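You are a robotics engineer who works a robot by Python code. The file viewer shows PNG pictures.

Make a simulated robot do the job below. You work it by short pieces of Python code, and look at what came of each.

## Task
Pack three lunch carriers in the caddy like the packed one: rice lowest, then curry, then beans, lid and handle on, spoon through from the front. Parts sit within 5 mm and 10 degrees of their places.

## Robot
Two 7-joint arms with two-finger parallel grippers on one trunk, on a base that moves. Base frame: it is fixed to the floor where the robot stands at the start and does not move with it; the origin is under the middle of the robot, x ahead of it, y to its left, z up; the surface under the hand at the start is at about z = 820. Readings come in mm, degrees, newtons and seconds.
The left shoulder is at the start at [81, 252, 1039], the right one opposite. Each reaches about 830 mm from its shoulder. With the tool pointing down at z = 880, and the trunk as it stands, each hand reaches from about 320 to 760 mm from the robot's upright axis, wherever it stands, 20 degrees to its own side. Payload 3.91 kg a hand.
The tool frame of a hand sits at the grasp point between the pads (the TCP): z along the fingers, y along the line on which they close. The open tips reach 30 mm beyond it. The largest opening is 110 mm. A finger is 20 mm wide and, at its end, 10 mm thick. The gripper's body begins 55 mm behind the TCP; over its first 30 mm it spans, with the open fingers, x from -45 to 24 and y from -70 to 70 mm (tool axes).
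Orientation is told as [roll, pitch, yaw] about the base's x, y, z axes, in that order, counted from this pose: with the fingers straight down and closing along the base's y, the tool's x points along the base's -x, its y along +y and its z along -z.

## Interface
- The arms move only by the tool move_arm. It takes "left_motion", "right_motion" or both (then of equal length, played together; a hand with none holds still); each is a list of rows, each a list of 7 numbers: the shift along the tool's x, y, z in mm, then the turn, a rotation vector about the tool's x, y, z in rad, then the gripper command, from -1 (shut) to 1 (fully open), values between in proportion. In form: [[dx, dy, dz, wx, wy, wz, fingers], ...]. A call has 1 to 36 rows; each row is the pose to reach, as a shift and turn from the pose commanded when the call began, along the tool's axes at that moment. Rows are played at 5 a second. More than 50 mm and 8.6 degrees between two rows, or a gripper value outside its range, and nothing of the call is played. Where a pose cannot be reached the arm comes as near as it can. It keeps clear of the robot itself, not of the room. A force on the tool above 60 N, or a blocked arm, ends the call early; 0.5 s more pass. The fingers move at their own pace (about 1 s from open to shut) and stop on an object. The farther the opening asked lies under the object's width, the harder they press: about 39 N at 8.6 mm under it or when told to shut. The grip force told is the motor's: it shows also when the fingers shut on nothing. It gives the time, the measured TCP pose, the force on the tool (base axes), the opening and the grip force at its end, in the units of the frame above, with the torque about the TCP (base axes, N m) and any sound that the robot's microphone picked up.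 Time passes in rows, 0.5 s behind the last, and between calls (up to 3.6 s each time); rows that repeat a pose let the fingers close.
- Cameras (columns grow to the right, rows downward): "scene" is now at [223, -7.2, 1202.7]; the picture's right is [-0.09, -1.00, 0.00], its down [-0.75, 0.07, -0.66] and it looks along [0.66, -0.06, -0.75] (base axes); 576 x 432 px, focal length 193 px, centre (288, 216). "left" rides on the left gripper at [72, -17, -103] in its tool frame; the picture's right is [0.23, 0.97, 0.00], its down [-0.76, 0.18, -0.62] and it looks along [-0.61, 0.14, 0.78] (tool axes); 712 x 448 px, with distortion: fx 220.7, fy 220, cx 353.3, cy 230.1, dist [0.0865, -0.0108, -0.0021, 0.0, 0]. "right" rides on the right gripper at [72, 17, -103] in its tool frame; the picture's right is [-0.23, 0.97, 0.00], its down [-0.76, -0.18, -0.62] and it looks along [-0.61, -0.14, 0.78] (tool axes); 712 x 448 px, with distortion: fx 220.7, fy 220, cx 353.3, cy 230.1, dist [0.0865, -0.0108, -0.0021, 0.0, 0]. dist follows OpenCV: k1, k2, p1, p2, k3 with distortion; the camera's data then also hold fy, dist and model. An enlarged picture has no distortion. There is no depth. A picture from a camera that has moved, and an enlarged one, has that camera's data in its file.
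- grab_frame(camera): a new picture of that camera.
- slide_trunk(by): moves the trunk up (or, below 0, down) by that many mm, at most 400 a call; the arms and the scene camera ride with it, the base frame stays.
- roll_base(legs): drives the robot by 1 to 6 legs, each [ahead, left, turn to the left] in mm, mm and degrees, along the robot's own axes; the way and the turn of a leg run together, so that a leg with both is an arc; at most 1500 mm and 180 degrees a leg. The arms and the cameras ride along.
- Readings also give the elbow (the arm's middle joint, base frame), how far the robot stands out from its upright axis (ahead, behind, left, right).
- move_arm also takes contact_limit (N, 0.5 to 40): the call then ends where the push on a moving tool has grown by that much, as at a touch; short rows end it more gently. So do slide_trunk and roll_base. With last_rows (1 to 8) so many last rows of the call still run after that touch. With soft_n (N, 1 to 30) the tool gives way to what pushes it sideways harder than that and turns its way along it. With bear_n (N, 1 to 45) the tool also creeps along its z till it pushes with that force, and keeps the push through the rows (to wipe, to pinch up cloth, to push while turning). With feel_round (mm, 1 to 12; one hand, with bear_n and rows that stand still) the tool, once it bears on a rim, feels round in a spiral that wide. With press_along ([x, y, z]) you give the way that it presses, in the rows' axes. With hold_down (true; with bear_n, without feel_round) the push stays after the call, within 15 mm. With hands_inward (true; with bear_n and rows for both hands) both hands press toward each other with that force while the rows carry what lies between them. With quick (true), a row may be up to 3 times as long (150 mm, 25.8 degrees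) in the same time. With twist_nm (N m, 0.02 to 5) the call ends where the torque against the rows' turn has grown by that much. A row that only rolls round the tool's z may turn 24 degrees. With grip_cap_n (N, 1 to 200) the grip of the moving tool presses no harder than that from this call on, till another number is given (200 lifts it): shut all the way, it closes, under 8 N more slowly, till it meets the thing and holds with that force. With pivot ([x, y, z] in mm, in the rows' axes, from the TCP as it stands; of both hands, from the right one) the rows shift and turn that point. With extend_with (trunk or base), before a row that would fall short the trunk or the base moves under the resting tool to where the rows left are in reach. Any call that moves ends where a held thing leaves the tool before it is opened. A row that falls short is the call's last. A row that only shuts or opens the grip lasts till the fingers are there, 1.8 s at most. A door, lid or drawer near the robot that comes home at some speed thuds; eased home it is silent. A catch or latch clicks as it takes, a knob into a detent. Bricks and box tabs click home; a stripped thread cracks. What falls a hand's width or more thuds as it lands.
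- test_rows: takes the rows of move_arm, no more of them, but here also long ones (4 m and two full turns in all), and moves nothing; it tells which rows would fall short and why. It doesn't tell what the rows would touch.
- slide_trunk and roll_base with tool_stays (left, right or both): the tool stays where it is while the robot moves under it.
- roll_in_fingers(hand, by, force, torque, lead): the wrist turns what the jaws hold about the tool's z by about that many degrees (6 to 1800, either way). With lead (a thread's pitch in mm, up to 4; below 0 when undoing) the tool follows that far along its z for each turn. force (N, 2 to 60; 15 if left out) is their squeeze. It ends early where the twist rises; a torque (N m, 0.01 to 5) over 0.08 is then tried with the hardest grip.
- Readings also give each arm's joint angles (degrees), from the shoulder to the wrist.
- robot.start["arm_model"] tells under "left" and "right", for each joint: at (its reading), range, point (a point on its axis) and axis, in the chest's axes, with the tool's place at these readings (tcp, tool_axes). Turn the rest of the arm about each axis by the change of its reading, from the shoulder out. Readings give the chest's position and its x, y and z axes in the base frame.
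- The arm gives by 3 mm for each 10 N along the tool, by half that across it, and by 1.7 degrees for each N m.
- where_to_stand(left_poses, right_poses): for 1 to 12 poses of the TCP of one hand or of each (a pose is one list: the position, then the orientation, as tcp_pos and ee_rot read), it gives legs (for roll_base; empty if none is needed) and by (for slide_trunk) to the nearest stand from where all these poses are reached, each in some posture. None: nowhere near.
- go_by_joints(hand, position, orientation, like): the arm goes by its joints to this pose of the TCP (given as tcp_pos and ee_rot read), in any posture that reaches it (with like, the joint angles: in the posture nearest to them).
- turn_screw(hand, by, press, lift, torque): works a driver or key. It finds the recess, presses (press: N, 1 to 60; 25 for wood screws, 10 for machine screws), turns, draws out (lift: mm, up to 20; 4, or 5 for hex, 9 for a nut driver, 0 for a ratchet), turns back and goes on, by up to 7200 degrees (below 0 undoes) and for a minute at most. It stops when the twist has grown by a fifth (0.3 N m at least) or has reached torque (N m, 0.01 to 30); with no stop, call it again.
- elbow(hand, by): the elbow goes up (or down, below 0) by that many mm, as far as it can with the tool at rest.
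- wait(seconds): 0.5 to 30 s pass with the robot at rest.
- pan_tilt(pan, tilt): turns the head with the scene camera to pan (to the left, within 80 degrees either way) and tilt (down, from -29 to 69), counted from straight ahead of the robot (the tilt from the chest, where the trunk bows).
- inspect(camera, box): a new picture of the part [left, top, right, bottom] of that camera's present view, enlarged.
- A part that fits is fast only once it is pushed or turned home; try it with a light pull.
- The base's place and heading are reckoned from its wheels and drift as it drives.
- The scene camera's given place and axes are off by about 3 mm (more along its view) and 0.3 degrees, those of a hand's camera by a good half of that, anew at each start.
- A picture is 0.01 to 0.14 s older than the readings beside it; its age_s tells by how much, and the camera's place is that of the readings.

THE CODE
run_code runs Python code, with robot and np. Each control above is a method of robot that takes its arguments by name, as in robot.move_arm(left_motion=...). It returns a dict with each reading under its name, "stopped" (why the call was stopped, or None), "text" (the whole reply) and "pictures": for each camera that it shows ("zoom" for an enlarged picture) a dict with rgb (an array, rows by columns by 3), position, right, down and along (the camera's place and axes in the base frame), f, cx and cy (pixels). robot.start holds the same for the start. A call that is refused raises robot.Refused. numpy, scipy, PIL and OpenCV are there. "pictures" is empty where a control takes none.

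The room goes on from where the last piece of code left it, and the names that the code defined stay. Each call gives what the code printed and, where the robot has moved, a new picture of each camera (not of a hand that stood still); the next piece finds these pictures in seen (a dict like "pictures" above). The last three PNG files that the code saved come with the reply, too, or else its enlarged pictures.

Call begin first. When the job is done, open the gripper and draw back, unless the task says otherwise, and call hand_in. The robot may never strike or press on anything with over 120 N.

Request:
begin()

```text
The code runs in /workdir/runs/start0.
t: 0.0
left_tcp_pos: [460.3, 42.4, 1132.1]
left_ee_rot: [0.0, 0.0, -0.1]
left_ft_force: [0.3, 0.1, 0.3]
left_ft_torque: [0.0, -0.01, 0.01]
left_opening: 110.0
left_grasp_force: 0.0
left_joint angles: [147.5, 13.8, -71.5, 83.2, -67.6, 115.2, -101.7]
left_elbow: [382.1, 303.3, 1179.2]
right_tcp_pos: [316.1, -294.2, 1164.9]
right_ee_rot: [0.0, 0.1, 0.1]
right_ft_force: [0.6, -0.9, -0.2]
right_ft_torque: [0.0, 0.03, 0.02]
right_opening: 109.8
right_grasp_force: 0.0
right_joint angles: [37.8, 132.4, 36.6, 114.6, 146.2, -99.9, 43.1]
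right_elbow: [89.6, -482.6, 1278.9]
trunk travel left (down, up): [-300.0, 214.0]
robot x, y, heading: [-2.6, 0.2, -0.3]
stands out: [506.0, 316.0, 377.0, 566.0]
chest position: [63.8, 1.0, 1050.6]
chest axes: [[0.8328, 0.0, -0.5536], [0.0, 1.0, 0.0], [0.5536, 0.0, 0.8328]]
head pan, tilt: [-5.3, 48.7]
at 0 s; pictures: scene, right, left
```

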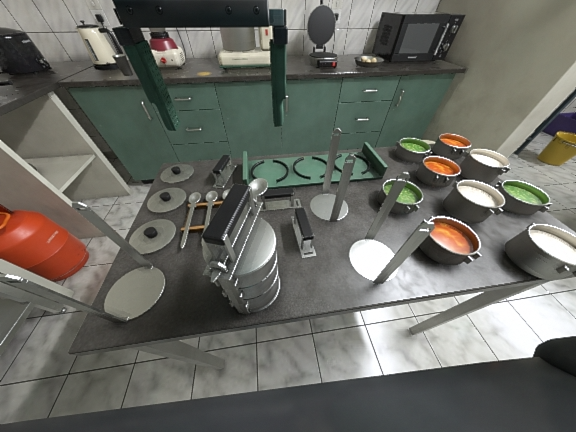

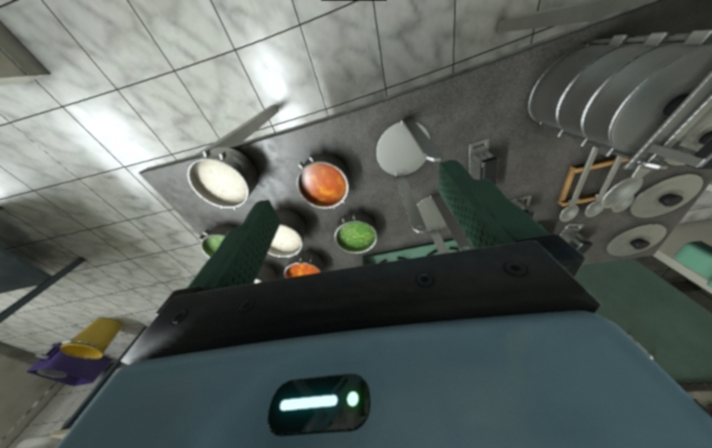

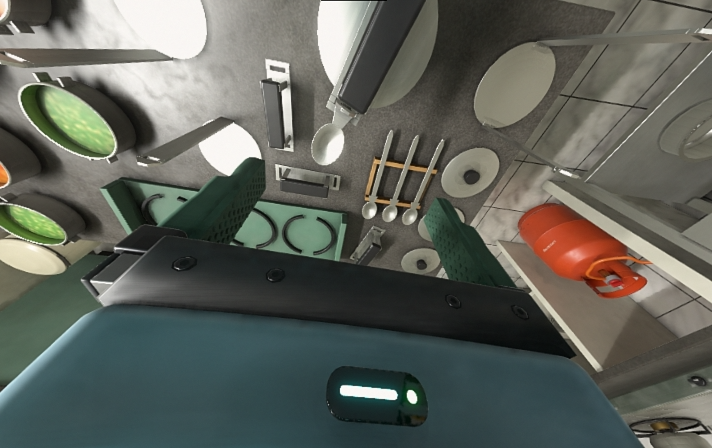

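```python
print(robot.start.keys())
print(robot.start["arm_model"])
for k,v in robot.start["pictures"].items():
    print(k,{a:(b if a!='rgb' else b.shape) for a,b in v.items()})
r1=robot.inspect(camera="scene",box=[160,150,340,330])
r2=robot.inspect(camera="scene",box=[230,110,420,250])
r3=robot.inspect(camera="scene",box=[370,120,576,290])
print(r1["text"])
print({a:(b if a!='rgb' else b.shape) for a,b in r1["pictures"]["zoom"].items()})
```

```text
dict_keys(['stopped', 'text', 't', 'left_tcp_pos', 'left_ee_rot', 'left_ft_force', 'left_ft_torque', 'left_opening', 'left_grasp_force', 'left_joint angles', 'left_elbow', 'right_tcp_pos', 'right_ee_rot', 'right_ft_force', 'right_ft_torque', 'right_opening', 'right_grasp_force', 'right_joint angles', 'right_elbow', 'trunk travel left (down, up)', 'robot x, y, heading', 'stands out', 'chest position', 'chest axes', 'head pan, tilt', 'pictures', 'arm_model'])
{'left': {'at': [147.51, 13.77, -71.53, 83.15, -67.58, 115.16, -101.66], 'range': [[-66.0, 170.0], [-23.0, 147.0], [-147.0, 147.0], [2.0, 144.0], [-164.0, 164.0], [-115.0, 115.0], [-172.0, 172.0]], 'point': [[20.0, 182.0, 0.0], [20.0, 252.0, 0.0], [72.1, 275.8, 81.8], [189.3, 303.6, 283.5], [197.2, 226.9, 351.4], [179.9, 41.7, 446.6], [210.4, 41.7, 400.8]], 'axis': [[0.0, -1.0, 0.0], [-0.8435, 0.0, 0.5372], [-0.5217, -0.2381, -0.8192], [0.8405, -0.3077, -0.4459], [0.0827, 0.8863, -0.4558], [0.8155, 0.2027, 0.5421], [-0.5536, 0.0002, 0.8328]], 'slides': [False, False, False, False, False, False, False], 'tcp': [285.1, 41.7, 288.3], 'tool_axes': [[-0.8328, -0.0006, -0.5536], [-0.0004, 1.0, -0.0005], [0.5536, -0.0002, -0.8328]]}, 'right': {'at': [37.76, 132.42, 36.64, 114.64, 146.2, -99.86, 43.13], 'range': [[-66.0, 170.0], [-23.0, 147.0], [-147.0, 147.0], [2.0, 144.0], [-164.0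, 164.0], [-115.0, 115.0], [-172.0, 172.0]], 'point': [[20.0, -182.0, 0.0], [20.0, -252.0, 0.0], [-21.2, -325.7, 53.2], [-106.5, -485.6, 202.7], [-63.7, -434.5, 280.9], [41.5, -293.8, 393.9], [72.0, -293.8, 348.1]], 'axis': [[0.0, -1.0, 0.0], [-0.7906, 0.0, -0.6123], [-0.413, -0.7383, 0.5333], [-0.8345, 0.5412, 0.103], [0.5036, 0.6737, 0.5408], [0.5692, -0.7297, 0.3789], [0.5541, 0.0, -0.8325]], 'slides': [False, False, False, False, False, False, False], 'tcp': [146.8, -293.8, 235.7], 'tool_axes': [[-0.8325, -0.0002, -0.5541], [-0.0002, 1.0, -0.0001], [0.5541, 0.0, -0.8325]]}}
scene {'position': array([ 223. ,   -7.2, 1202.7]), 'right': array([-0.0921, -0.9957,  0.    ]), 'down': array([-0.7484,  0.0692, -0.6596]), 'along': array([ 0.6568, -0.0608, -0.7516]), 'f': 193.0, 'cx': 288.0, 'cy': 216.0, 'age_s': 0.018, 'rgb': (432, 576, 3)}
right {'position': array([ 243.1, -278.4, 1268.2]), 'right': array([2.283e-01, 9.736e-01, 9.000e-04]), 'down': array([ 0.7603, -0.1789,  0.6245]), 'along': array([ 0.6082, -0.1419, -0.781 ]), 'f': 220.7, 'cx': 353.3, 'cy': 230.1, 'fy': 220.0, 'dist': array([ 0.0865, -0.0108, -0.0021,  0.    ,  0.    ]), 'model': 'radial', 'age_s': 0.046, 'rgb': (448, 712, 3)}
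left {'position': array([ 387.7,   24.3, 1235.2]), 'right': array([-2.286e-01,  9.735e-01, -4.000e-04]), 'down': array([0.7612, 0.1789, 0.6234]), 'along': array([ 0.607 ,  0.1422, -0.782 ]), 'f': 220.7, 'cx': 353.3, 'cy': 230.1, 'fy': 220.0, 'dist': array([ 0.0865, -0.0108, -0.0021,  0.    ,  0.    ]), 'model': 'radial', 'age_s': 0.031, 'rgb': (448, 712, 3)}
2.40 times; it has an f, cx and cy of its own
{'position': array([ 223. ,   -7.2, 1202.7]), 'right': array([-0.0921, -0.9957,  0.    ]), 'down': array([-0.7484,  0.0692, -0.6596]), 'along': array([ 0.6568, -0.0608, -0.7516]), 'f': 463.3, 'cx': 379.2, 'cy': 158.4, 'age_s': 0.018, 'rgb': (432, 576, 3)}
at 0 s; pictures: 002_zoom.png, 003_zoom.png, 004_zoom.png
```

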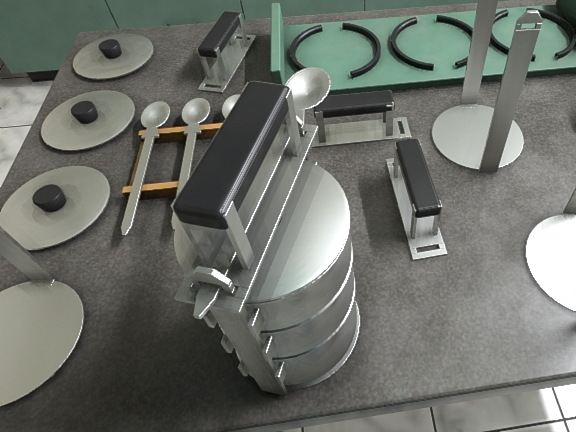

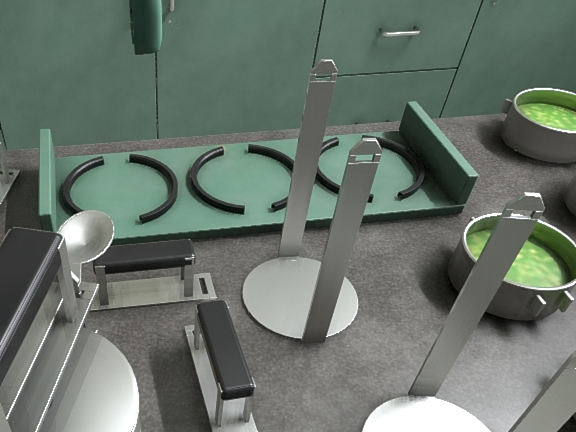

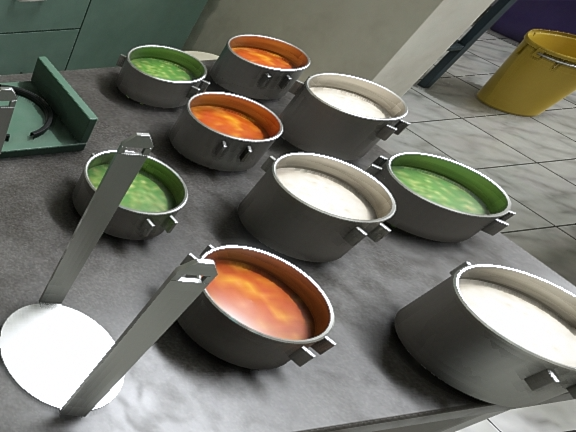

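```python
import time, cv2, os
from PIL import Image
from scipy.spatial.transform import Rotation as Rot
R0=np.diag([-1.,1,-1])
def rpy2R(rpy): return Rot.from_euler('xyz',rpy,degrees=True).as_matrix()@R0
def R2rpy(R): return Rot.from_matrix(R@R0.T).as_euler('xyz',degrees=True)
def ray(pic,u,v):
    if 'dist' in pic and pic.get('dist') is not None:
        K=np.array([[pic['f'],0,pic['cx']],[0,pic.get('fy',pic['f']),pic['cy']],[0,0,1.]])
        p=cv2.undistortPointsIter(np.array([[[u,v]]],float),K,np.array(pic['dist'],float),None,None,(cv2.TERM_CRITERIA_COUNT|cv2.TERM_CRITERIA_EPS,50,1e-9))[0,0]
        x,y=p
    else:
        x=(u-pic['cx'])/pic['f']; y=(v-pic['cy'])/pic.get('fy',pic['f'])
    d=np.array(pic['along'])+x*np.array(pic['right'])+y*np.array(pic['down'])
    return np.array(pic['position'],float),d/np.linalg.norm(d)
def onz(pic,u,v,z):
    o,d=ray(pic,u,v); return o+d*(z-o[2])/d[2]
def proj(pic,P):
    P=np.atleast_2d(np.array(P,float))-np.array(pic['position'])
    zc=P@np.array(pic['along']); x=P@np.array(pic['right'])/zc; y=P@np.array(pic['down'])/zc
    if 'dist' in pic and pic.get('dist') is not None:
        k1,k2,p1,p2,k3=pic['dist']; r2=x*x+y*y; s=1+k1*r2+k2*r2*r2+k3*r2**3
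        x,y=x*s+2*p1*x*y+p2*(r2+2*x*x), y*s+p1*(r2+2*y*y)+2*p2*x*y
    return np.stack([pic['cx']+pic['f']*x,pic['cy']+pic.get('fy',pic['f'])*y],1)
def tri(obs):
    A=np.zeros((3,3));b=np.zeros(3);rs=[]
    for pic,u,v in obs:
        o,d=ray(pic,u,v);M=np.eye(3)-np.outer(d,d);A+=M;b+=M@o;rs.append((o,M))
    P=np.linalg.solve(A,b)
    return P,[round(float(np.linalg.norm(M@(P-o))),1) for o,M in rs]
np.set_printoptions(precision=1,suppress=True,linewidth=160)
S0=robot.start['pictures']['scene'];L0=robot.start['pictures']['left'];Rr0=robot.start['pictures']['right']
for n,(u,v) in dict(frameL=(134,293),frameM=(329,207),frameR=(373,260),lid1=(152,237),lid2=(166,200),lid3=(177,173),seat1=(269,173),seat2=(311,168),seat3=(351,165),tl=(69,352),tr=(576,275),far_l=(163,163),packed=(255,290)).items():
    print(n,onz(S0,u,v,820))
print(tri([(S0,134,293),(L0,514,84)]))
print(tri([(S0,329,207),(L0,231,148)]))
print(tri([(S0,373,260),(Rr0,404,148)]))
print(tri([(S0,269,173),(L0,310,234)]))
```

```text
frameL [385.8 279.9 820. ]
frameM [ 579.8 -153.5  820. ]
frameR [ 412.1 -212.4  820. ]
lid1 [520.6 294.2 820. ]
lid2 [649.7 301.9 820. ]
lid3 [777.8 307.  820. ]
seat1 [750.    6.6 820. ]
seat2 [ 764.9 -135.3  820. ]
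seat3 [ 769.6 -275.1  820. ]
tl [296.6 344.5 820. ]
tr [ 339.7 -619.6  820. ]
far_l [841.5 371.9 820. ]
packed [369.9  44.6 820. ]
(array([379.8, 265.5, 834.8]), [2.8, 2.8])
(array([ 569.7, -151.1,  832. ]), [2.0, 2.0])
(array([ 413.7, -214.2,  816.6]), [0.1, 0.1])
(array([734.5,   3.5, 832.2]), [2.8, 2.8])
at 0 s; pictures: none, as the robot has not moved
```

```python
ST={k:v for k,v in robot.start.items() if k not in('pictures','arm_model')}
GR={'left':1.0,'right':1.0}
def upd(r):
    for k,v in r.items():
        if k not in('pictures',): ST[k]=v
    return r
def pose(h): return np.array(ST[h+'_tcp_pos'],float), rpy2R(ST[h+'_ee_rot'])
def show(h=None):
    for k in ([h] if h else ['left','right']):
        print(k,'p',np.array(ST[k+'_tcp_pos']),'r',np.array(ST[k+'_ee_rot']),'F',np.array(ST[k+'_ft_force']),'T',ST[k+'_ft_torque'],'op',ST[k+'_opening'],'gf',ST[k+'_grasp_force'],'stop:',ST.get('stopped'))
def o2g(mm): return float(np.clip(mm/55.-1,-1,1))
def mkrows(h,wps,grip=None,step=30,astep=6,hold=0,base=None):
    p0,Ra=base if base is not None else pose(h)
    g=GR[h] if grip is None else grip
    rows=[];pp,Rp=p0,Ra
    for p,R in wps:
        p=pp if p is None else np.array(p,float)
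        R=Rp if R is None else (rpy2R(R) if np.array(R).shape==(3,) else np.array(R))
        rv=Rot.from_matrix(Rp.T@R).as_rotvec()
        n=max(1,int(np.ceil(np.linalg.norm(p-pp)/step)),int(np.ceil(np.degrees(np.linalg.norm(rv))/astep)))
        for i in range(1,n+1):
            pi=pp+(p-pp)*i/n; Ri=Rp@Rot.from_rotvec(rv*i/n).as_matrix()
            rows.append([float(x) for x in Ra.T@(pi-p0)]+[float(x) for x in Rot.from_matrix(Ra.T@Ri).as_rotvec()]+[float(g)])
        pp,Rp=p,R
    rows+=[list(rows[-1]) for _ in range(hold)]
    return rows
def test(h,wps):
    rows=mkrows(h,wps,step=4000,astep=90)
    return robot.test_rows(**{h+'_motion':rows})['text']
def sv(img,name):
    Image.fromarray(np.asarray(img).astype(np.uint8)).save(name)
a=robot.inspect(camera="left",box=[290,0,470,180])
b=robot.inspect(camera="right",box=[520,20,712,240])
c=robot.inspect(camera="scene",box=[185,170,285,320])
print(tri([(S0,258,186),(L0,327,144)]))
print(tri([(S0,258,186),(Rr0,621,194)]))
```

```text
(array([ 464.3,   16.7, 1004.2]), [1.6, 1.6])
(array([473.6,  19.5, 997.8]), [1.4, 1.4])
at 0 s; pictures: 005_zoom.png, 006_zoom.png, 007_zoom.png
```

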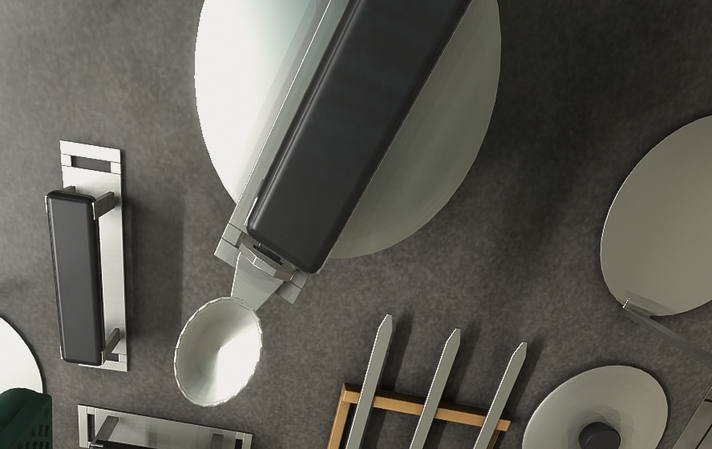

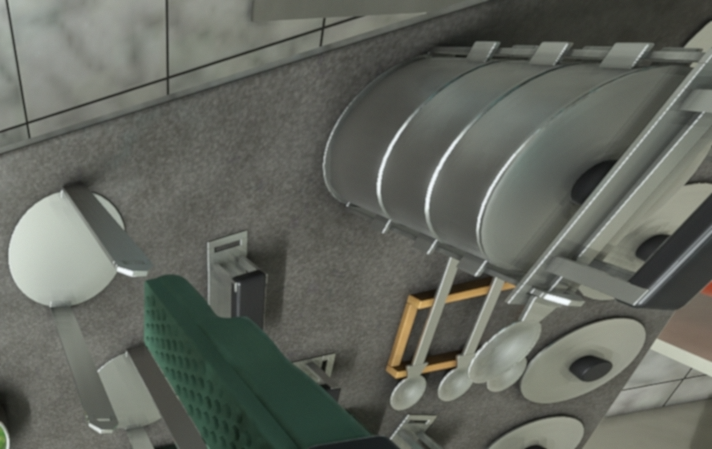

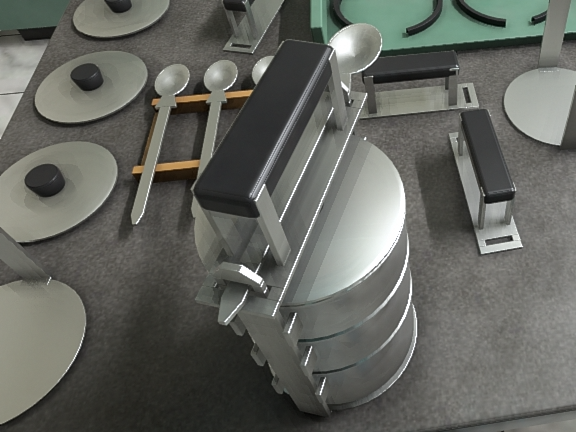

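```python
LAST={}
def mv(h,wps,grip=None,step=30,astep=6,hold=0,quiet=False,**kw):
    if grip is not None: GR[h]=grip
    done=None
    rows=mkrows(h,wps,None,step,astep,hold)
    if len(rows)>36: raise ValueError('too many rows %d'%len(rows))
    r=upd(robot.move_arm(**{h+'_motion':rows},**kw))
    LAST.update(r['pictures'])
    if not quiet or r['stopped']: show(h)
    return r
print(test('left',[([430,230,1170],[0,0,0])]))
r=mv('left',[([460,42,1170],[0,0,0]),([430,230,1170],[0,0,0])])
print(r['text'])
```

```text
every row is in reach
left p [ 429.1  229.5 1169.6] r [-0.1  0.  -0.1] F [ 0.2  0.1 -0.6] T [-0.01, 0.0, 0.01] op 110.0 gf 0.1 stop: None
t: 2.3
left_tcp_pos: [429.1, 229.5, 1169.6]
left_ee_rot: [-0.1, 0.0, -0.1]
left_ft_force: [0.2, 0.1, -0.6]
left_ft_torque: [-0.01, 0.0, 0.01]
left_opening: 110.0
left_grasp_force: 0.1
left_joint angles: [163.7, 42.7, -86.4, 95.7, -54.8, 115.7, -117.8]
left_elbow: [281.4, 458.9, 1208.0]
right_tcp_pos: [316.2, -294.1, 1164.9]
right_ee_rot: [0.0, 0.1, 0.1]
right_ft_force: [-0.3, 0.2, -0.4]
right_ft_torque: [0.02, 0.0, -0.01]
right_opening: 109.8
right_grasp_force: 0.1
right_joint angles: [37.8, 132.4, 36.7, 114.6, 146.2, -99.9, 43.1]
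right_elbow: [86.6, -485.5, 1275.3]
left joints allow a turn about the tool's z of: [50.0, -290.0]
trunk travel left (down, up): [-300.0, 214.0]
robot x, y, heading: [-2.6, 0.2, -0.3]
stands out: [480.0, 316.0, 525.0, 566.0]
chest position: [63.9, 1.0, 1050.3]
chest axes: [[0.8326, -0.0001, -0.5539], [0.0001, 1.0, 0.0], [0.5539, 0.0, 0.8326]]
head pan, tilt: [-5.3, 48.7]
at 2 s; pictures: scene, left
```

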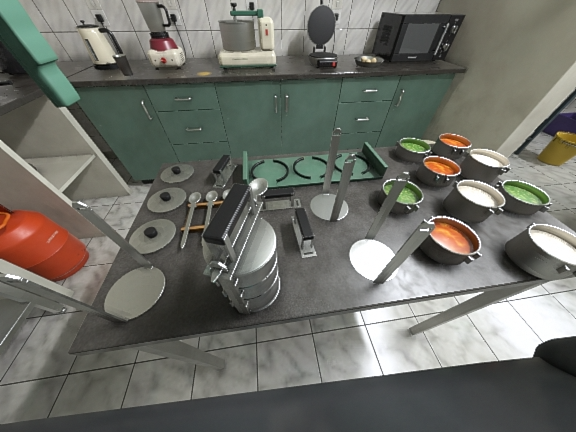

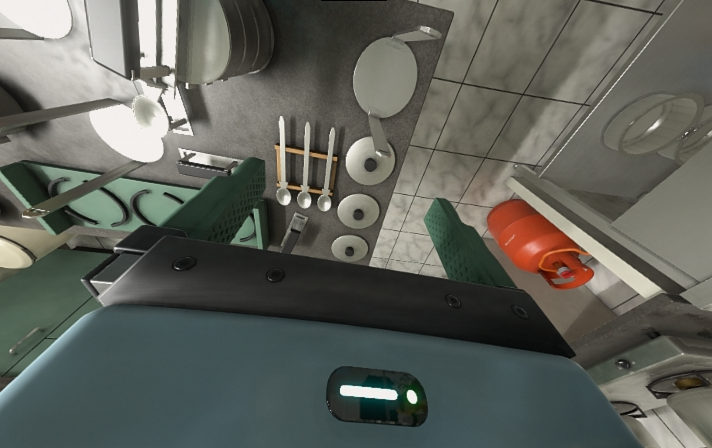

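```python
PICS={}
def zoom(cam,box,name=None):
    r=robot.inspect(camera=cam,box=[int(b) for b in box]); p=r['pictures']['zoom']
    if name: PICS[name]=p
    return p
PICS['L1']=seen['left'];PICS['S1']=seen['scene']
zoom('scene',[235,135,331,207],'cadL');zoom('scene',[305,120,401,192],'cadR');zoom('scene',[180,235,276,307],'pk')
```

```text
at 2 s; pictures: 011_zoom.png, 012_zoom.png, 013_zoom.png
```

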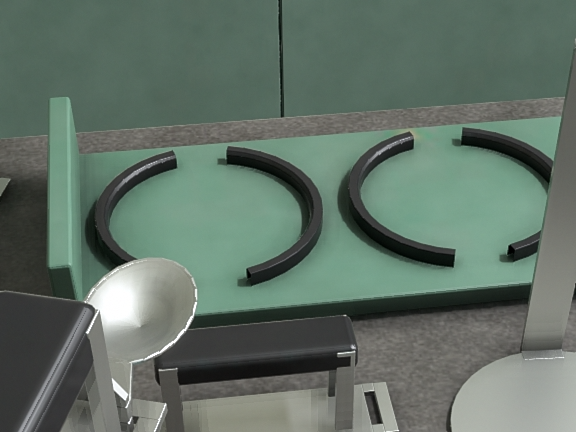

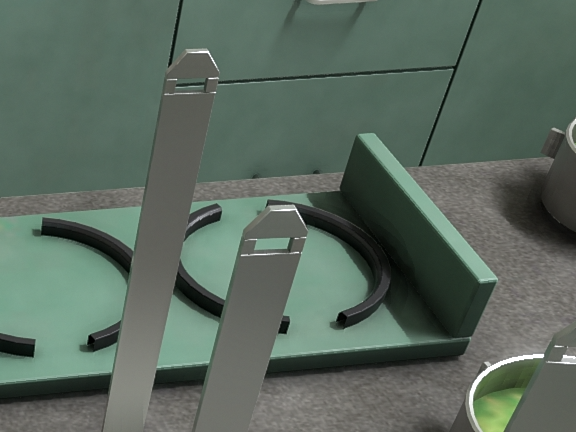

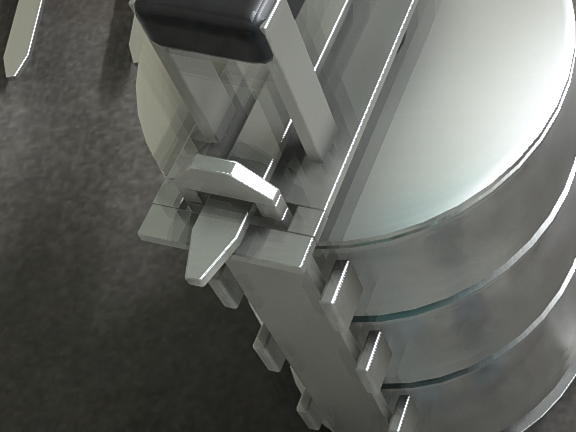

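```python
zoom('scene',[344,212,440,284],'frR');zoom('scene',[405,200,501,272],'curry');zoom('left',[255,105,365,215],'spoons')
```

```text
at 2 s; pictures: 014_zoom.png, 015_zoom.png, 016_zoom.png
```

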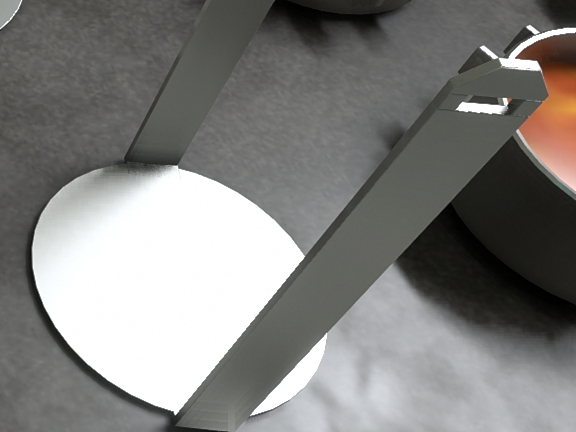

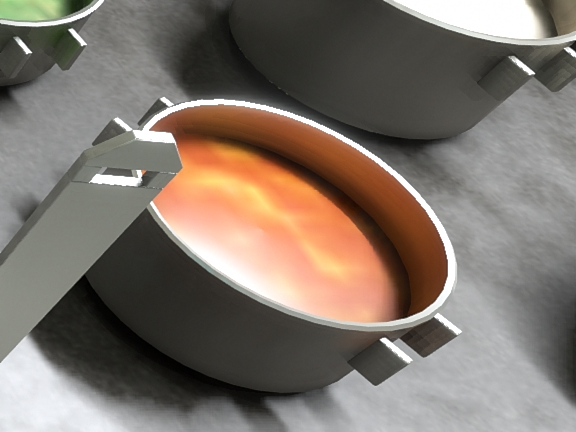

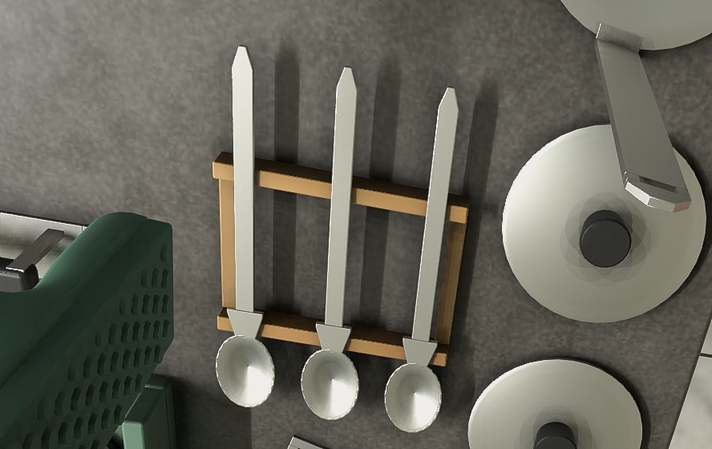

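```python
r=upd(robot.pan_tilt(pan=48,tilt=-5))
print(r['text'][-300:], r['pictures'].keys())
p=robot.grab_frame(camera='scene')['pictures']['scene'];PICS['hand1']=p
print(p['position'],p['along'])
z=zoom('scene',[170,60,410,300],'hand1z')
```

```text
ht_elbow: [88.9, -484.8, 1276.4]
trunk travel left (down, up): [-300.0, 214.0]
robot x, y, heading: [-2.6, 0.2, -0.3]
stands out: [480.0, 316.0, 525.0, 566.0]
chest position: [63.9, 1.0, 1050.3]
chest axes: [[0.8326, 0.0, -0.5538], [0.0, 1.0, 0.0], [0.5538, 0.0, 0.8326]]
head pan, tilt: [48.0, -4.9] dict_keys([])
[ 203.9   65.1 1286.1] [0.7 0.7 0.1]
at 4 s; pictures: scene, 019_zoom.png
```

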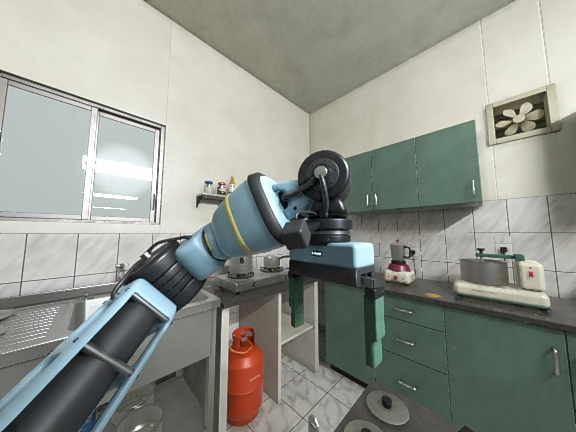

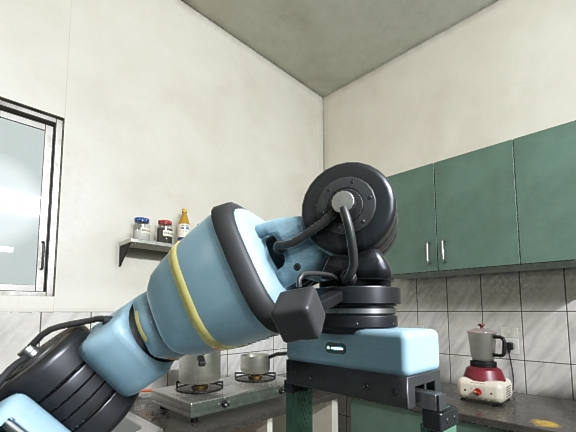

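```python
r=upd(robot.pan_tilt(pan=36,tilt=8))
r=mv('left',[([429,229,1200],[0,0,-53])])
p=robot.grab_frame(camera='scene')['pictures']['scene'];PICS['hand2']=p;PICS['hand2pose']=pose('left')
print(p['position'])
z=zoom('scene',[150,90,430,300],'hand2z')
r=mv('left',[([429,229,1200],[0,0,37])])
PICS['hand3pose']=pose('left')
z=zoom('scene',[150,90,430,300],'hand3z')
```

```text
left p [ 430.1  227.4 1193.2] r [ -0.2  -0.2 -43.9] F [ 0.2 -0.5  0.3] T [0.0, -0.01, -0.01] op 110.0 gf 0.0 stop: None
[ 220.    54.2 1266.3]
left p [ 431.9  227.3 1193. ] r [ -0.4  -0.5 -12.2] F [ 0.4 -0.4  0.6] T [-0.02, 0.0, -0.03] op 110.0 gf 0.0 stop: None
at 8 s; pictures: scene, left, 024_zoom.png, 026_zoom.png
```

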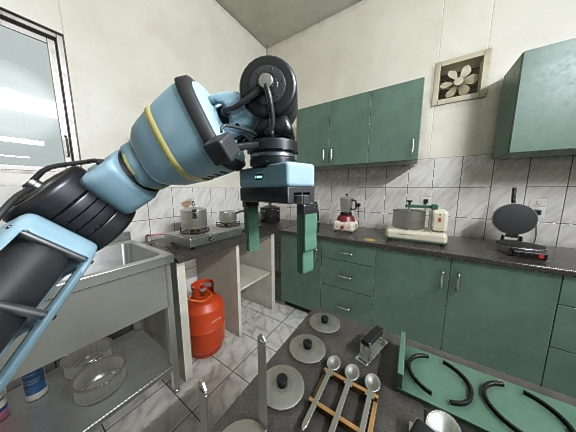

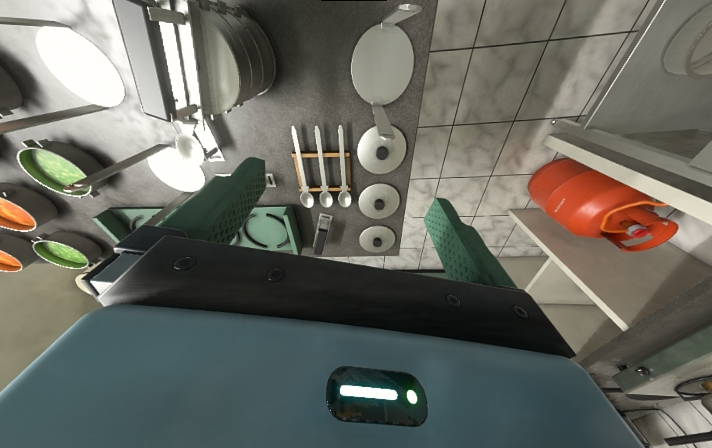

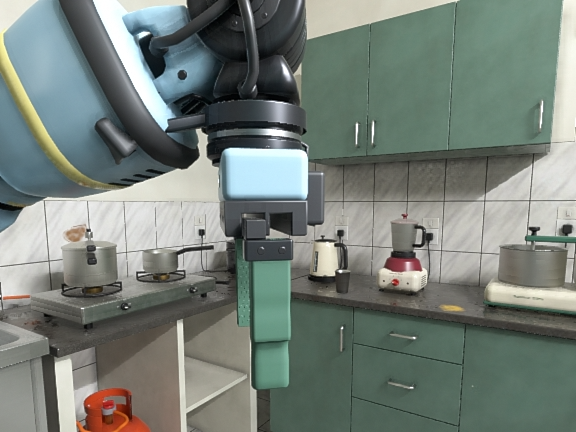

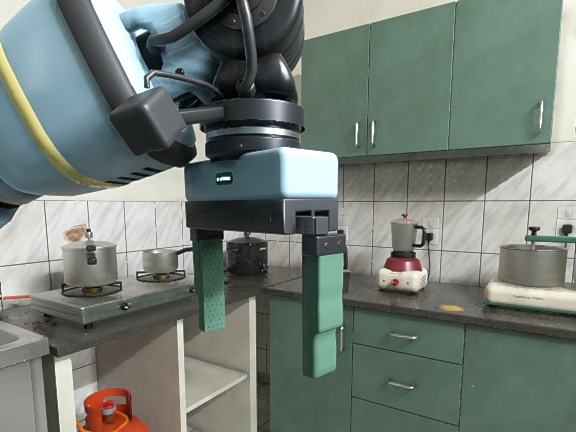

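```python
print(ST['text'])
def tool_plane(pic,pose_,u,v,axis,val):
    p,R=pose_;o,d=ray(pic,u,v);o=R.T@(o-p);d=R.T@d
    return o+d*(val-o[axis])/d[axis]
z2=PICS['hand2z'];P2=PICS['hand2pose'];z3=PICS['hand3z'];P3=PICS['hand3pose']
print('cam in tool',P2[1].T@(z2['position']-P2[0]),P3[1].T@(z3['position']-P3[0]))
for n,(u,v,y) in dict(tipL=(254,388,-62),tipR=(289,386,-62),fingtopL=(247,262,-66),fingtopR=(291,262,-66),blkL=(220,232,-48),blkR=(306,232,-48),blueTL=(220,150,-48),blueTR=(308,150,-48),boxR=(324,225,-15),boxRT=(324,173,-15),ringL=(205,110,0),ringR=(306,110,0),wrist=(305,30,0)).items():
    print(n,tool_plane(z2,P2,u,v,1,y))
print('cam',proj(z3,P3[0]+P3[1]@np.array([72,-17,-103])),proj(z2,P2[0]+P2[1]@np.array([72,-17,-103])))
print('tcp',proj(z3,P3[0]),proj(z2,P2[0]))
```

```text
t: 8.5
left_tcp_pos: [431.9, 227.3, 1193.0]
left_ee_rot: [-0.4, -0.5, -12.2]
left_ft_force: [0.4, -0.4, 0.6]
left_ft_torque: [-0.02, 0.0, -0.03]
left_opening: 110.0
left_grasp_force: 0.0
left_joint angles: [170.2, 40.8, -92.9, 91.1, -52.0, 114.7, -134.0]
left_elbow: [268.2, 443.7, 1237.7]
left hand out of reach, approached as far as the arm can: row 6 (row 6: joint 1, 6 at its end (1 is at the shoulder); short by 3.0 mm and 3.0 degrees)
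right_tcp_pos: [316.1, -294.2, 1165.0]
right_ee_rot: [0.0, 0.1, 0.1]
right_ft_force: [0.3, -0.6, 0.8]
right_ft_torque: [-0.01, -0.01, 0.0]
right_opening: 109.8
right_grasp_force: 0.1
right_joint angles: [37.8, 132.4, 36.6, 114.6, 146.2, -99.9, 43.1]
right_elbow: [86.5, -485.5, 1280.7]
left joints allow a turn about the tool's z of: [30.0, -300.0]
trunk travel left (down, up): [-300.0, 214.0]
robot x, y, heading: [-2.6, 0.2, -0.3]
stands out: [482.0, 316.0, 516.0, 567.0]
chest position: [63.8, 0.9, 1050.6]
chest axes: [[0.8328, 0.0, -0.5535], [0.0, 1.0, 0.0], [0.5535, 0.0, 0.8328]]
head pan, tilt: [35.9, 8.0]
cam in tool [  31.  -270.7  -72.3] [ 169.8 -214.4  -73.2]
tipL [ 10.9 -62.   28.6]
tipR [ -8.9 -62.   29.2]
fingtopL [ 13.9 -66.  -42.8]
fingtopR [ -9.4 -66.  -42.1]
blkL [ 27.1 -48.  -57.5]
blkR [-21.8 -48.  -56.7]
blueTL [  25.9  -48.  -101.7]
blueTR [ -22.8  -48.  -102.6]
boxR [-41.9 -15.  -58.8]
boxRT [-41.5 -15.  -92.7]
ringL [  33.7    0.  -132.8]
ringR [ -32.9    0.  -135.2]
wrist [ -32.     0.  -185.4]
cam [[169.8 146.6]] [[140.5 153.2]]
tcp [[261.5 308.2]] [[259.7 308.6]]
at 8 s; pictures: none, as the robot has not moved
```

```python
def mv(h,wps,grip=None,step=30,astep=6,hold=0,quiet=False,**kw):
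    if grip is not None: GR[h]=grip
    rows=mkrows(h,wps,None,step,astep,hold)
    if len(rows)>36: raise ValueError('too many rows %d'%len(rows))
    r=upd(robot.move_arm(**{h+'_motion':rows},**kw))
    LAST.update(r['pictures'])
    extra=[l for l in r['text'].split('\n') if not any(l.startswith(s) for s in('t:','left_','right_','trunk travel','robot x','stands out','chest ','head pan','left joints allow','right joints allow'))]
    r['short']=any('out of reach' in l for l in extra)
    if not quiet or r['stopped'] or extra: show(h)
    if extra: print('  !!',extra)
    return r
r=mv('left',[([450,260,1150],[0,0,0])])
upd(robot.pan_tilt(pan=0,tilt=69))
for nm,lp,rp in [('seat1L',[[735,3,890,0,0,0],[735,3,1090,0,0,0]],None),('seat3R',None,[[750,-275,890,0,0,0],[750,-275,1090,0,0,0]]),('seat1R',None,[[735,3,890,0,0,0],[735,3,1090,0,0,0]]),('seat3L',[[750,-275,890,0,0,0],[750,-275,1090,0,0,0]],None)]:
    kw={}
    if lp: kw['left_poses']=lp
    if rp: kw['right_poses']=rp
    print(nm,robot.where_to_stand(**kw)['text'])
```

```text
left p [ 449.9  260.5 1149. ] r [ 0.  -0.1  0.2] F [-0.3 -0.2  0.4] T [-0.01, 0.02, 0.0] op 110.0 gf 0.0 stop: None
seat1L legs: [[150.0, -150.0, 0.0], [0.0, 0.0, -15.0]]
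by: 0.0
seat3R legs: [[150.0, 0.0, 0.0], [0.0, 0.0, 15.0]]
by: 100.0
seat1R legs: [[75.0, 75.0, 0.0], [0.0, 0.0, 30.0]]
by: 100.0
seat3L legs: [[225.0, -225.0, 0.0], [0.0, 0.0, -15.0]]
by: 100.0
at 11 s; pictures: scene, left
```

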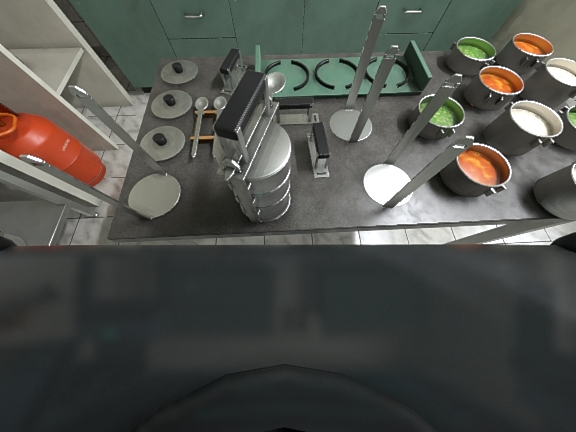

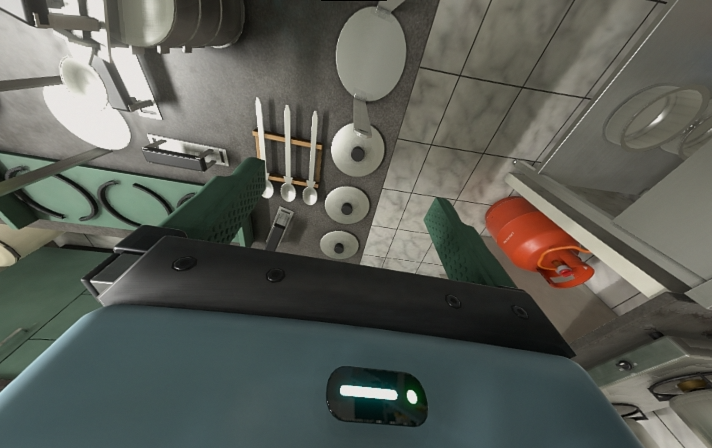

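```python
print(test('left',[([400,420,1150],[0,0,0]),([400,420,1150],[0,0,90]),([400,420,1150],[0,0,170]),([380,420,1150],[0,0,215])]))
print(test('left',[([400,420,1150],[0,0,0]),([330,430,1120],[-50,0,-30])]))
print(test('left',[([400,420,1150],[0,0,0]),([330,430,1120],[0,-35,-100])]))
```

```text
left hand would fall short: row 1, 2, 3, 4 (row 1: joint 1, 6 at its end (1 is at the shoulder); short by 110.0 mm and 0.0 degrees; another posture of the arm reaches the last pose; with extend_with the robot looks for a place from which the rows are in reach)
left hand would fall short: row 1, 2 (row 1: joint 1, 6 at its end (1 is at the shoulder); short by 110.0 mm and 0.0 degrees; another posture of the arm reaches the last pose; with extend_with the robot looks for a place from which the rows are in reach)
left hand would fall short: row 1, 2, 3 (row 1: joint 1, 6 at its end (1 is at the shoulder); short by 110.0 mm and 0.0 degrees; another posture of the arm reaches the last pose; with extend_with the robot looks for a place from which the rows are in reach)
at 11 s; pictures: scene
```

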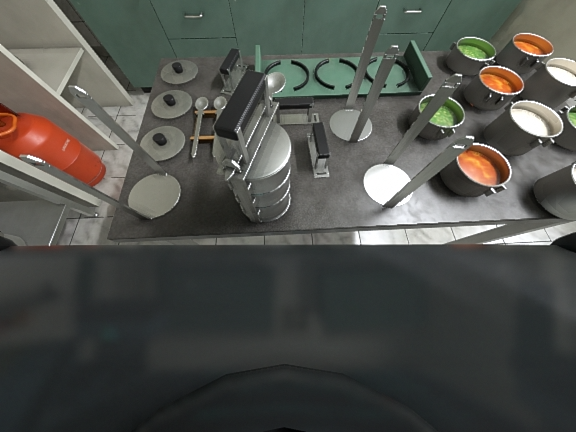

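```python
AM=robot.start['arm_model']
def fk_chest(h,q):
    m=AM[h];T=np.eye(4);pts=[];axs=[]
    for i in range(7):
        a=np.array(m['axis'][i],float);a/=np.linalg.norm(a);p=np.array(m['point'][i],float)
        pts.append(T[:3,:3]@p+T[:3,3]);axs.append(T[:3,:3]@a)
        Rj=Rot.from_rotvec(a*np.radians(q[i]-m['at'][i])).as_matrix()
        Tj=np.eye(4);Tj[:3,:3]=Rj;Tj[:3,3]=p-Rj@p
        T=T@Tj
    return T[:3,:3]@np.array(m['tcp'])+T[:3,3],T[:3,:3]@np.array(m['tool_axes']).T,np.array(pts),np.array(axs)
def chest(): return np.array(ST['chest position'],float),np.array(ST['chest axes'],float).T
def fk(h,q,ch=None):
    c,C=ch or chest();p,R,pts,axs=fk_chest(h,q)
    return c+C@p,C@R,c+pts@C.T,axs@C.T
for h in('left','right'):
    p,R,pts,ax=fk(h,ST[h+'_joint angles']);print(p,R2rpy(R),ST[h+'_tcp_pos'],pts[3],ST[h+'_elbow'])
r=upd(robot.slide_trunk(by=120))
print(r['text'])
upd(robot.pan_tilt(pan=0,tilt=55));
```

```text
[ 450.1  261.3 1151. ] [ 0.  -0.2  0.1] [449.8, 260.3, 1149.5] [ 265.4  472.2 1211.1] [266.4, 469.0, 1209.0]
[ 316.5 -293.1 1165.8] [ 0. -0. -0.] [316.1, -294.2, 1164.9] [  87.2 -484.7 1278.3] [86.4, -487.0, 1276.4]
t: 13.2
left_tcp_pos: [449.0, 261.5, 1269.5]
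left_ee_rot: [-0.1, 0.0, 0.1]
left_ft_force: [-0.2, -0.3, 0.0]
left_ft_torque: [0.01, -0.01, -0.02]
left_opening: 110.0
left_grasp_force: 0.0
left_joint angles: [152.0, 44.1, -89.7, 90.5, -61.0, 115.0, -126.9]
left_elbow: [264.2, 463.1, 1314.0]
right_tcp_pos: [317.9, -293.1, 1283.6]
right_ee_rot: [0.0, 0.2, 0.2]
right_ft_force: [-0.3, 0.0, -0.1]
right_ft_torque: [-0.01, -0.01, 0.02]
right_opening: 109.8
right_grasp_force: 0.1
right_joint angles: [26.8, 135.8, 34.0, 111.5, 146.0, -97.5, 39.3]
right_elbow: [74.4, -470.2, 1409.3]
trunk travel left (down, up): [-420.0, 94.0]
robot x, y, heading: [-2.5, 0.2, -0.3]
stands out: [502.0, 282.0, 530.0, 553.0]
chest position: [40.1, 0.1, 1166.2]
chest axes: [[0.9086, 0.0, -0.4177], [0.0, 1.0, -0.0001], [0.4177, 0.0001, 0.9086]]
head pan, tilt: [-0.1, 68.7]
at 14 s; pictures: scene, right, left
```

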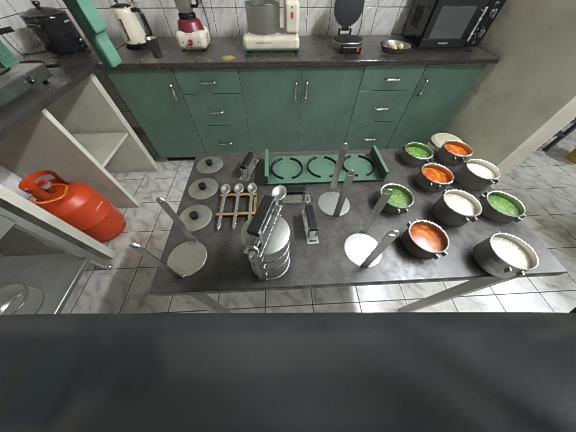

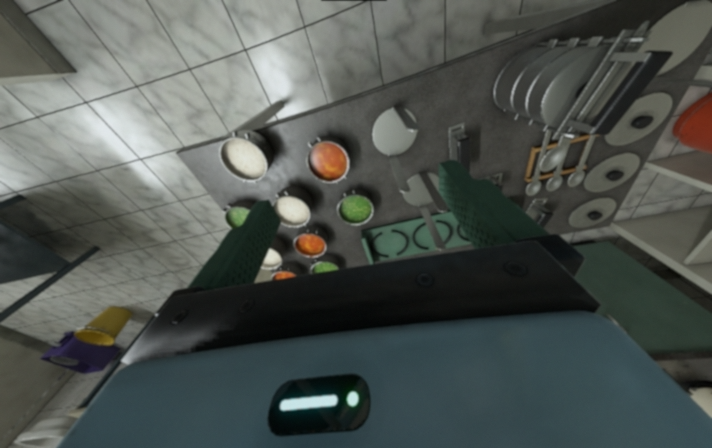

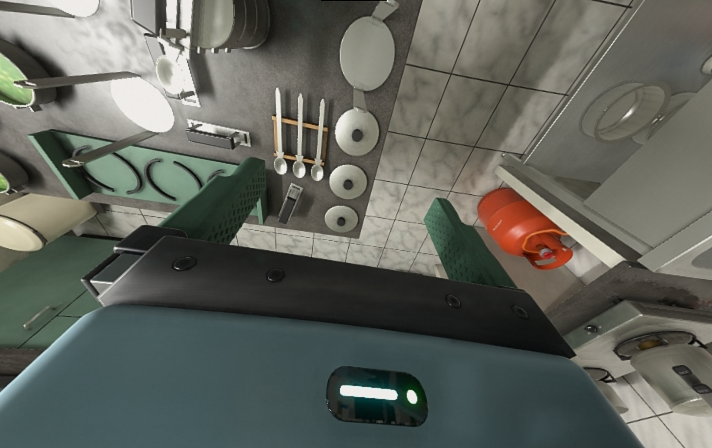

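```python
PICS['S2']=seen['scene'];PICS['L2']=seen['left'];PICS['R2']=seen['right']
w=[([420,420,1160],[0,0,0]),([330,470,1130],[-45,0,0])]
print(test('left',w))
w=[([420,420,1160],[0,0,0]),([360,470,1130],[0,0,90])]
print(test('left',w))
w=[([420,420,1160],[0,0,0]),([360,470,1130],[0,0,90]),([360,470,1130],[0,0,170]),([360,470,1130],[0,0,240]),([330,450,1130],[0,-25,240])]
print(test('left',w))
```

```text
every row is in reach
every row is in reach
left hand would fall short: row 4, 5 (row 4: joint 6, 7 at its end (1 is at the shoulder); short by 1.0 mm and 98.0 degrees; another posture of the arm reaches the last pose; with extend_with the robot looks for a place from which the rows are in reach)
at 14 s; pictures: scene
```

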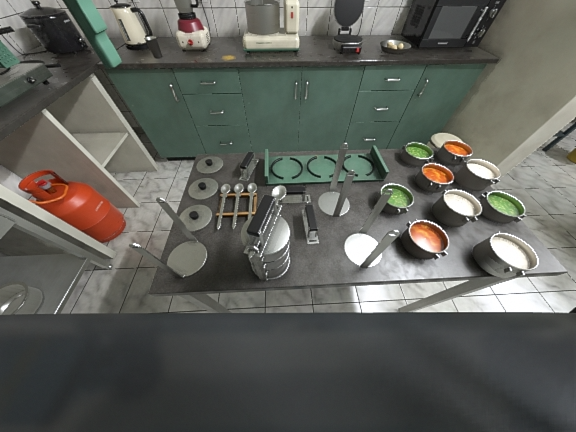

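```python
print(onz(PICS['S2'],112,265,850))
r=mv('left',[([420,420,1180],[0,0,0]),([330,450,1150],[-45,0,0])])
PICS['Lside']=LAST['left']
```

```text
[356.6 446.8 850. ]
left p [ 330.3  451.3 1148.8] r [-44.7  -0.3   0.1] F [ 0.6 -1.1  0.1] T [0.01, 0.02, 0.01] op 110.0 gf 0.0 stop: None
Traceback (most recent call last):
  File "code14", line 4, in <module>
    PICS['Lside']=LAST['left']
                  ~~~~^^^^^^^^
KeyError: 'left'
at 18 s; pictures: scene, left
```

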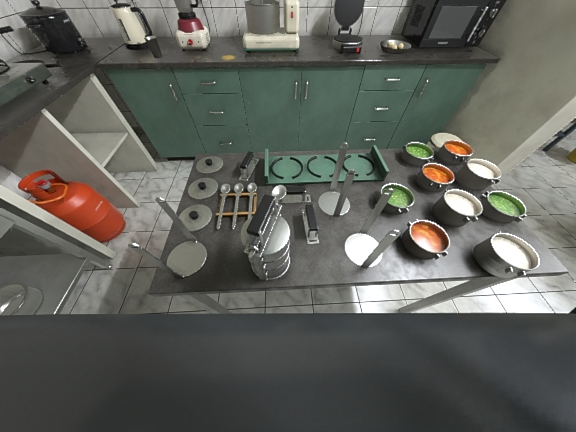

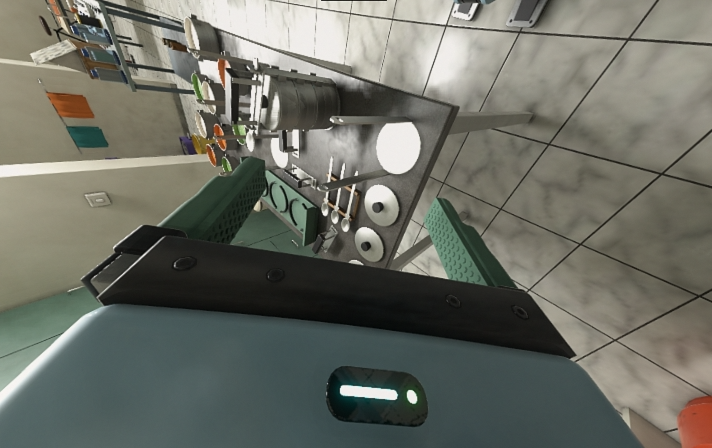

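```python
def grab(cam,name=None):
    p=robot.grab_frame(camera=cam)['pictures'][cam]
    if name: PICS[name]=p
    LAST[cam]=p
    return p
PICS['Lside']=seen['left']
w=[([300,450,1150],[-55,0,-45])]
print(test('left',w))
w2=[([300,450,1150],[-45,30,0])]
print(test('left',w2))
w3=[([330,450,1150],[0,-45,-90])]
print(test('left',w3))
w4=[([330,430,1150],[0,0,60]),([330,430,1150],[0,0,120]),([330,430,1150],[0,0,170])]
print(test('left',w4))
print(ST['left_joint angles'])
```

```text
left hand would fall short: row 1 (row 1: joint 6, 7 at its end (1 is at the shoulder); short by 16.0 mm and 24.0 degrees; another posture of the arm reaches the last pose; with extend_with the robot looks for a place from which the rows are in reach)
every row is in reach
left hand would fall short: row 1 (row 1: joint 1, 7 at its end (1 is at the shoulder); short by 1.0 mm and 72.0 degrees; another posture of the arm reaches the last pose; with extend_with the robot looks for a place from which the rows are in reach)
every row is in reach
[139.3, 96.9, -89.1, 102.6, -41.3, 103.0, -157.7]
at 18 s; pictures: scene
```

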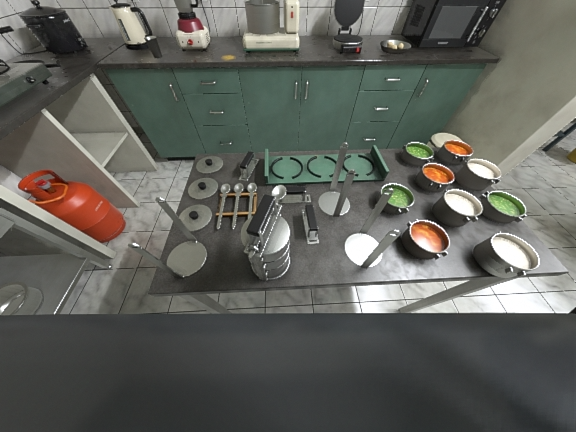

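```python
r=mv('left',w2)
p=grab('left','Lside2')
w2=[([280,440,1130],[-45,55,0])]
print(test('left',w2))
```

```text
left p [ 297.6  450.4 1150.1] r [-45.3  30.1  -0.6] F [ 1.1 -1.2 -0.5] T [-0.02, 0.01, -0.02] op 110.0 gf 0.0 stop: None
every row is in reach
at 21 s; pictures: scene, left
```

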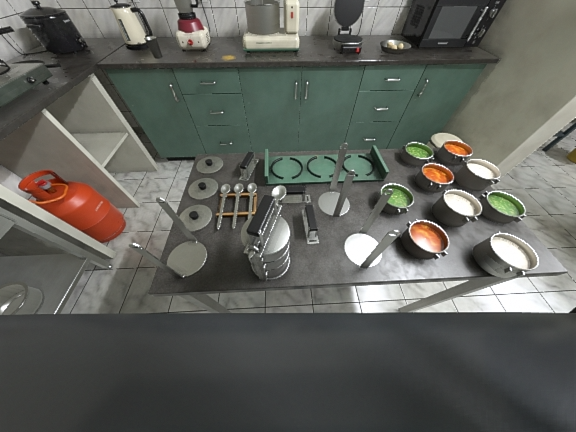

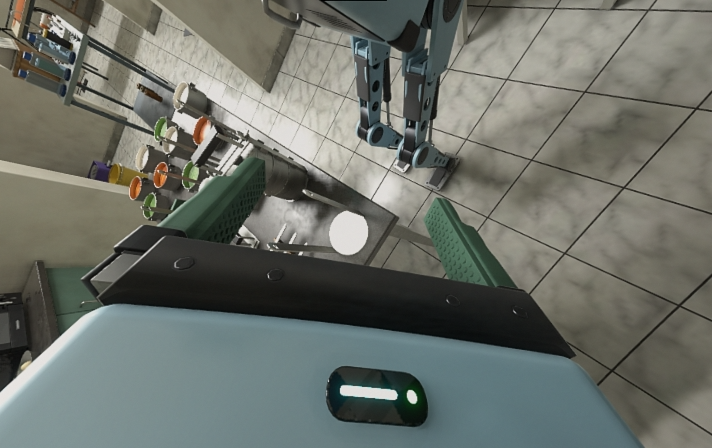

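```python
r=mv('left',w2)
p=grab('left','Lside3')
print(ST['stands out'])
z=zoom('left',[180,0,520,214],'Lside3z')
```

```text
left p [ 282.2  439.  1129.9] r [-45.3  55.    0.1] F [-0.4 -0.3  0.4] T [-0.02, 0.04, 0.0] op 110.0 gf 0.0 stop: None
[447.0, 282.0, 660.0, 553.0]
at 23 s; pictures: scene, left, 059_zoom.png
```

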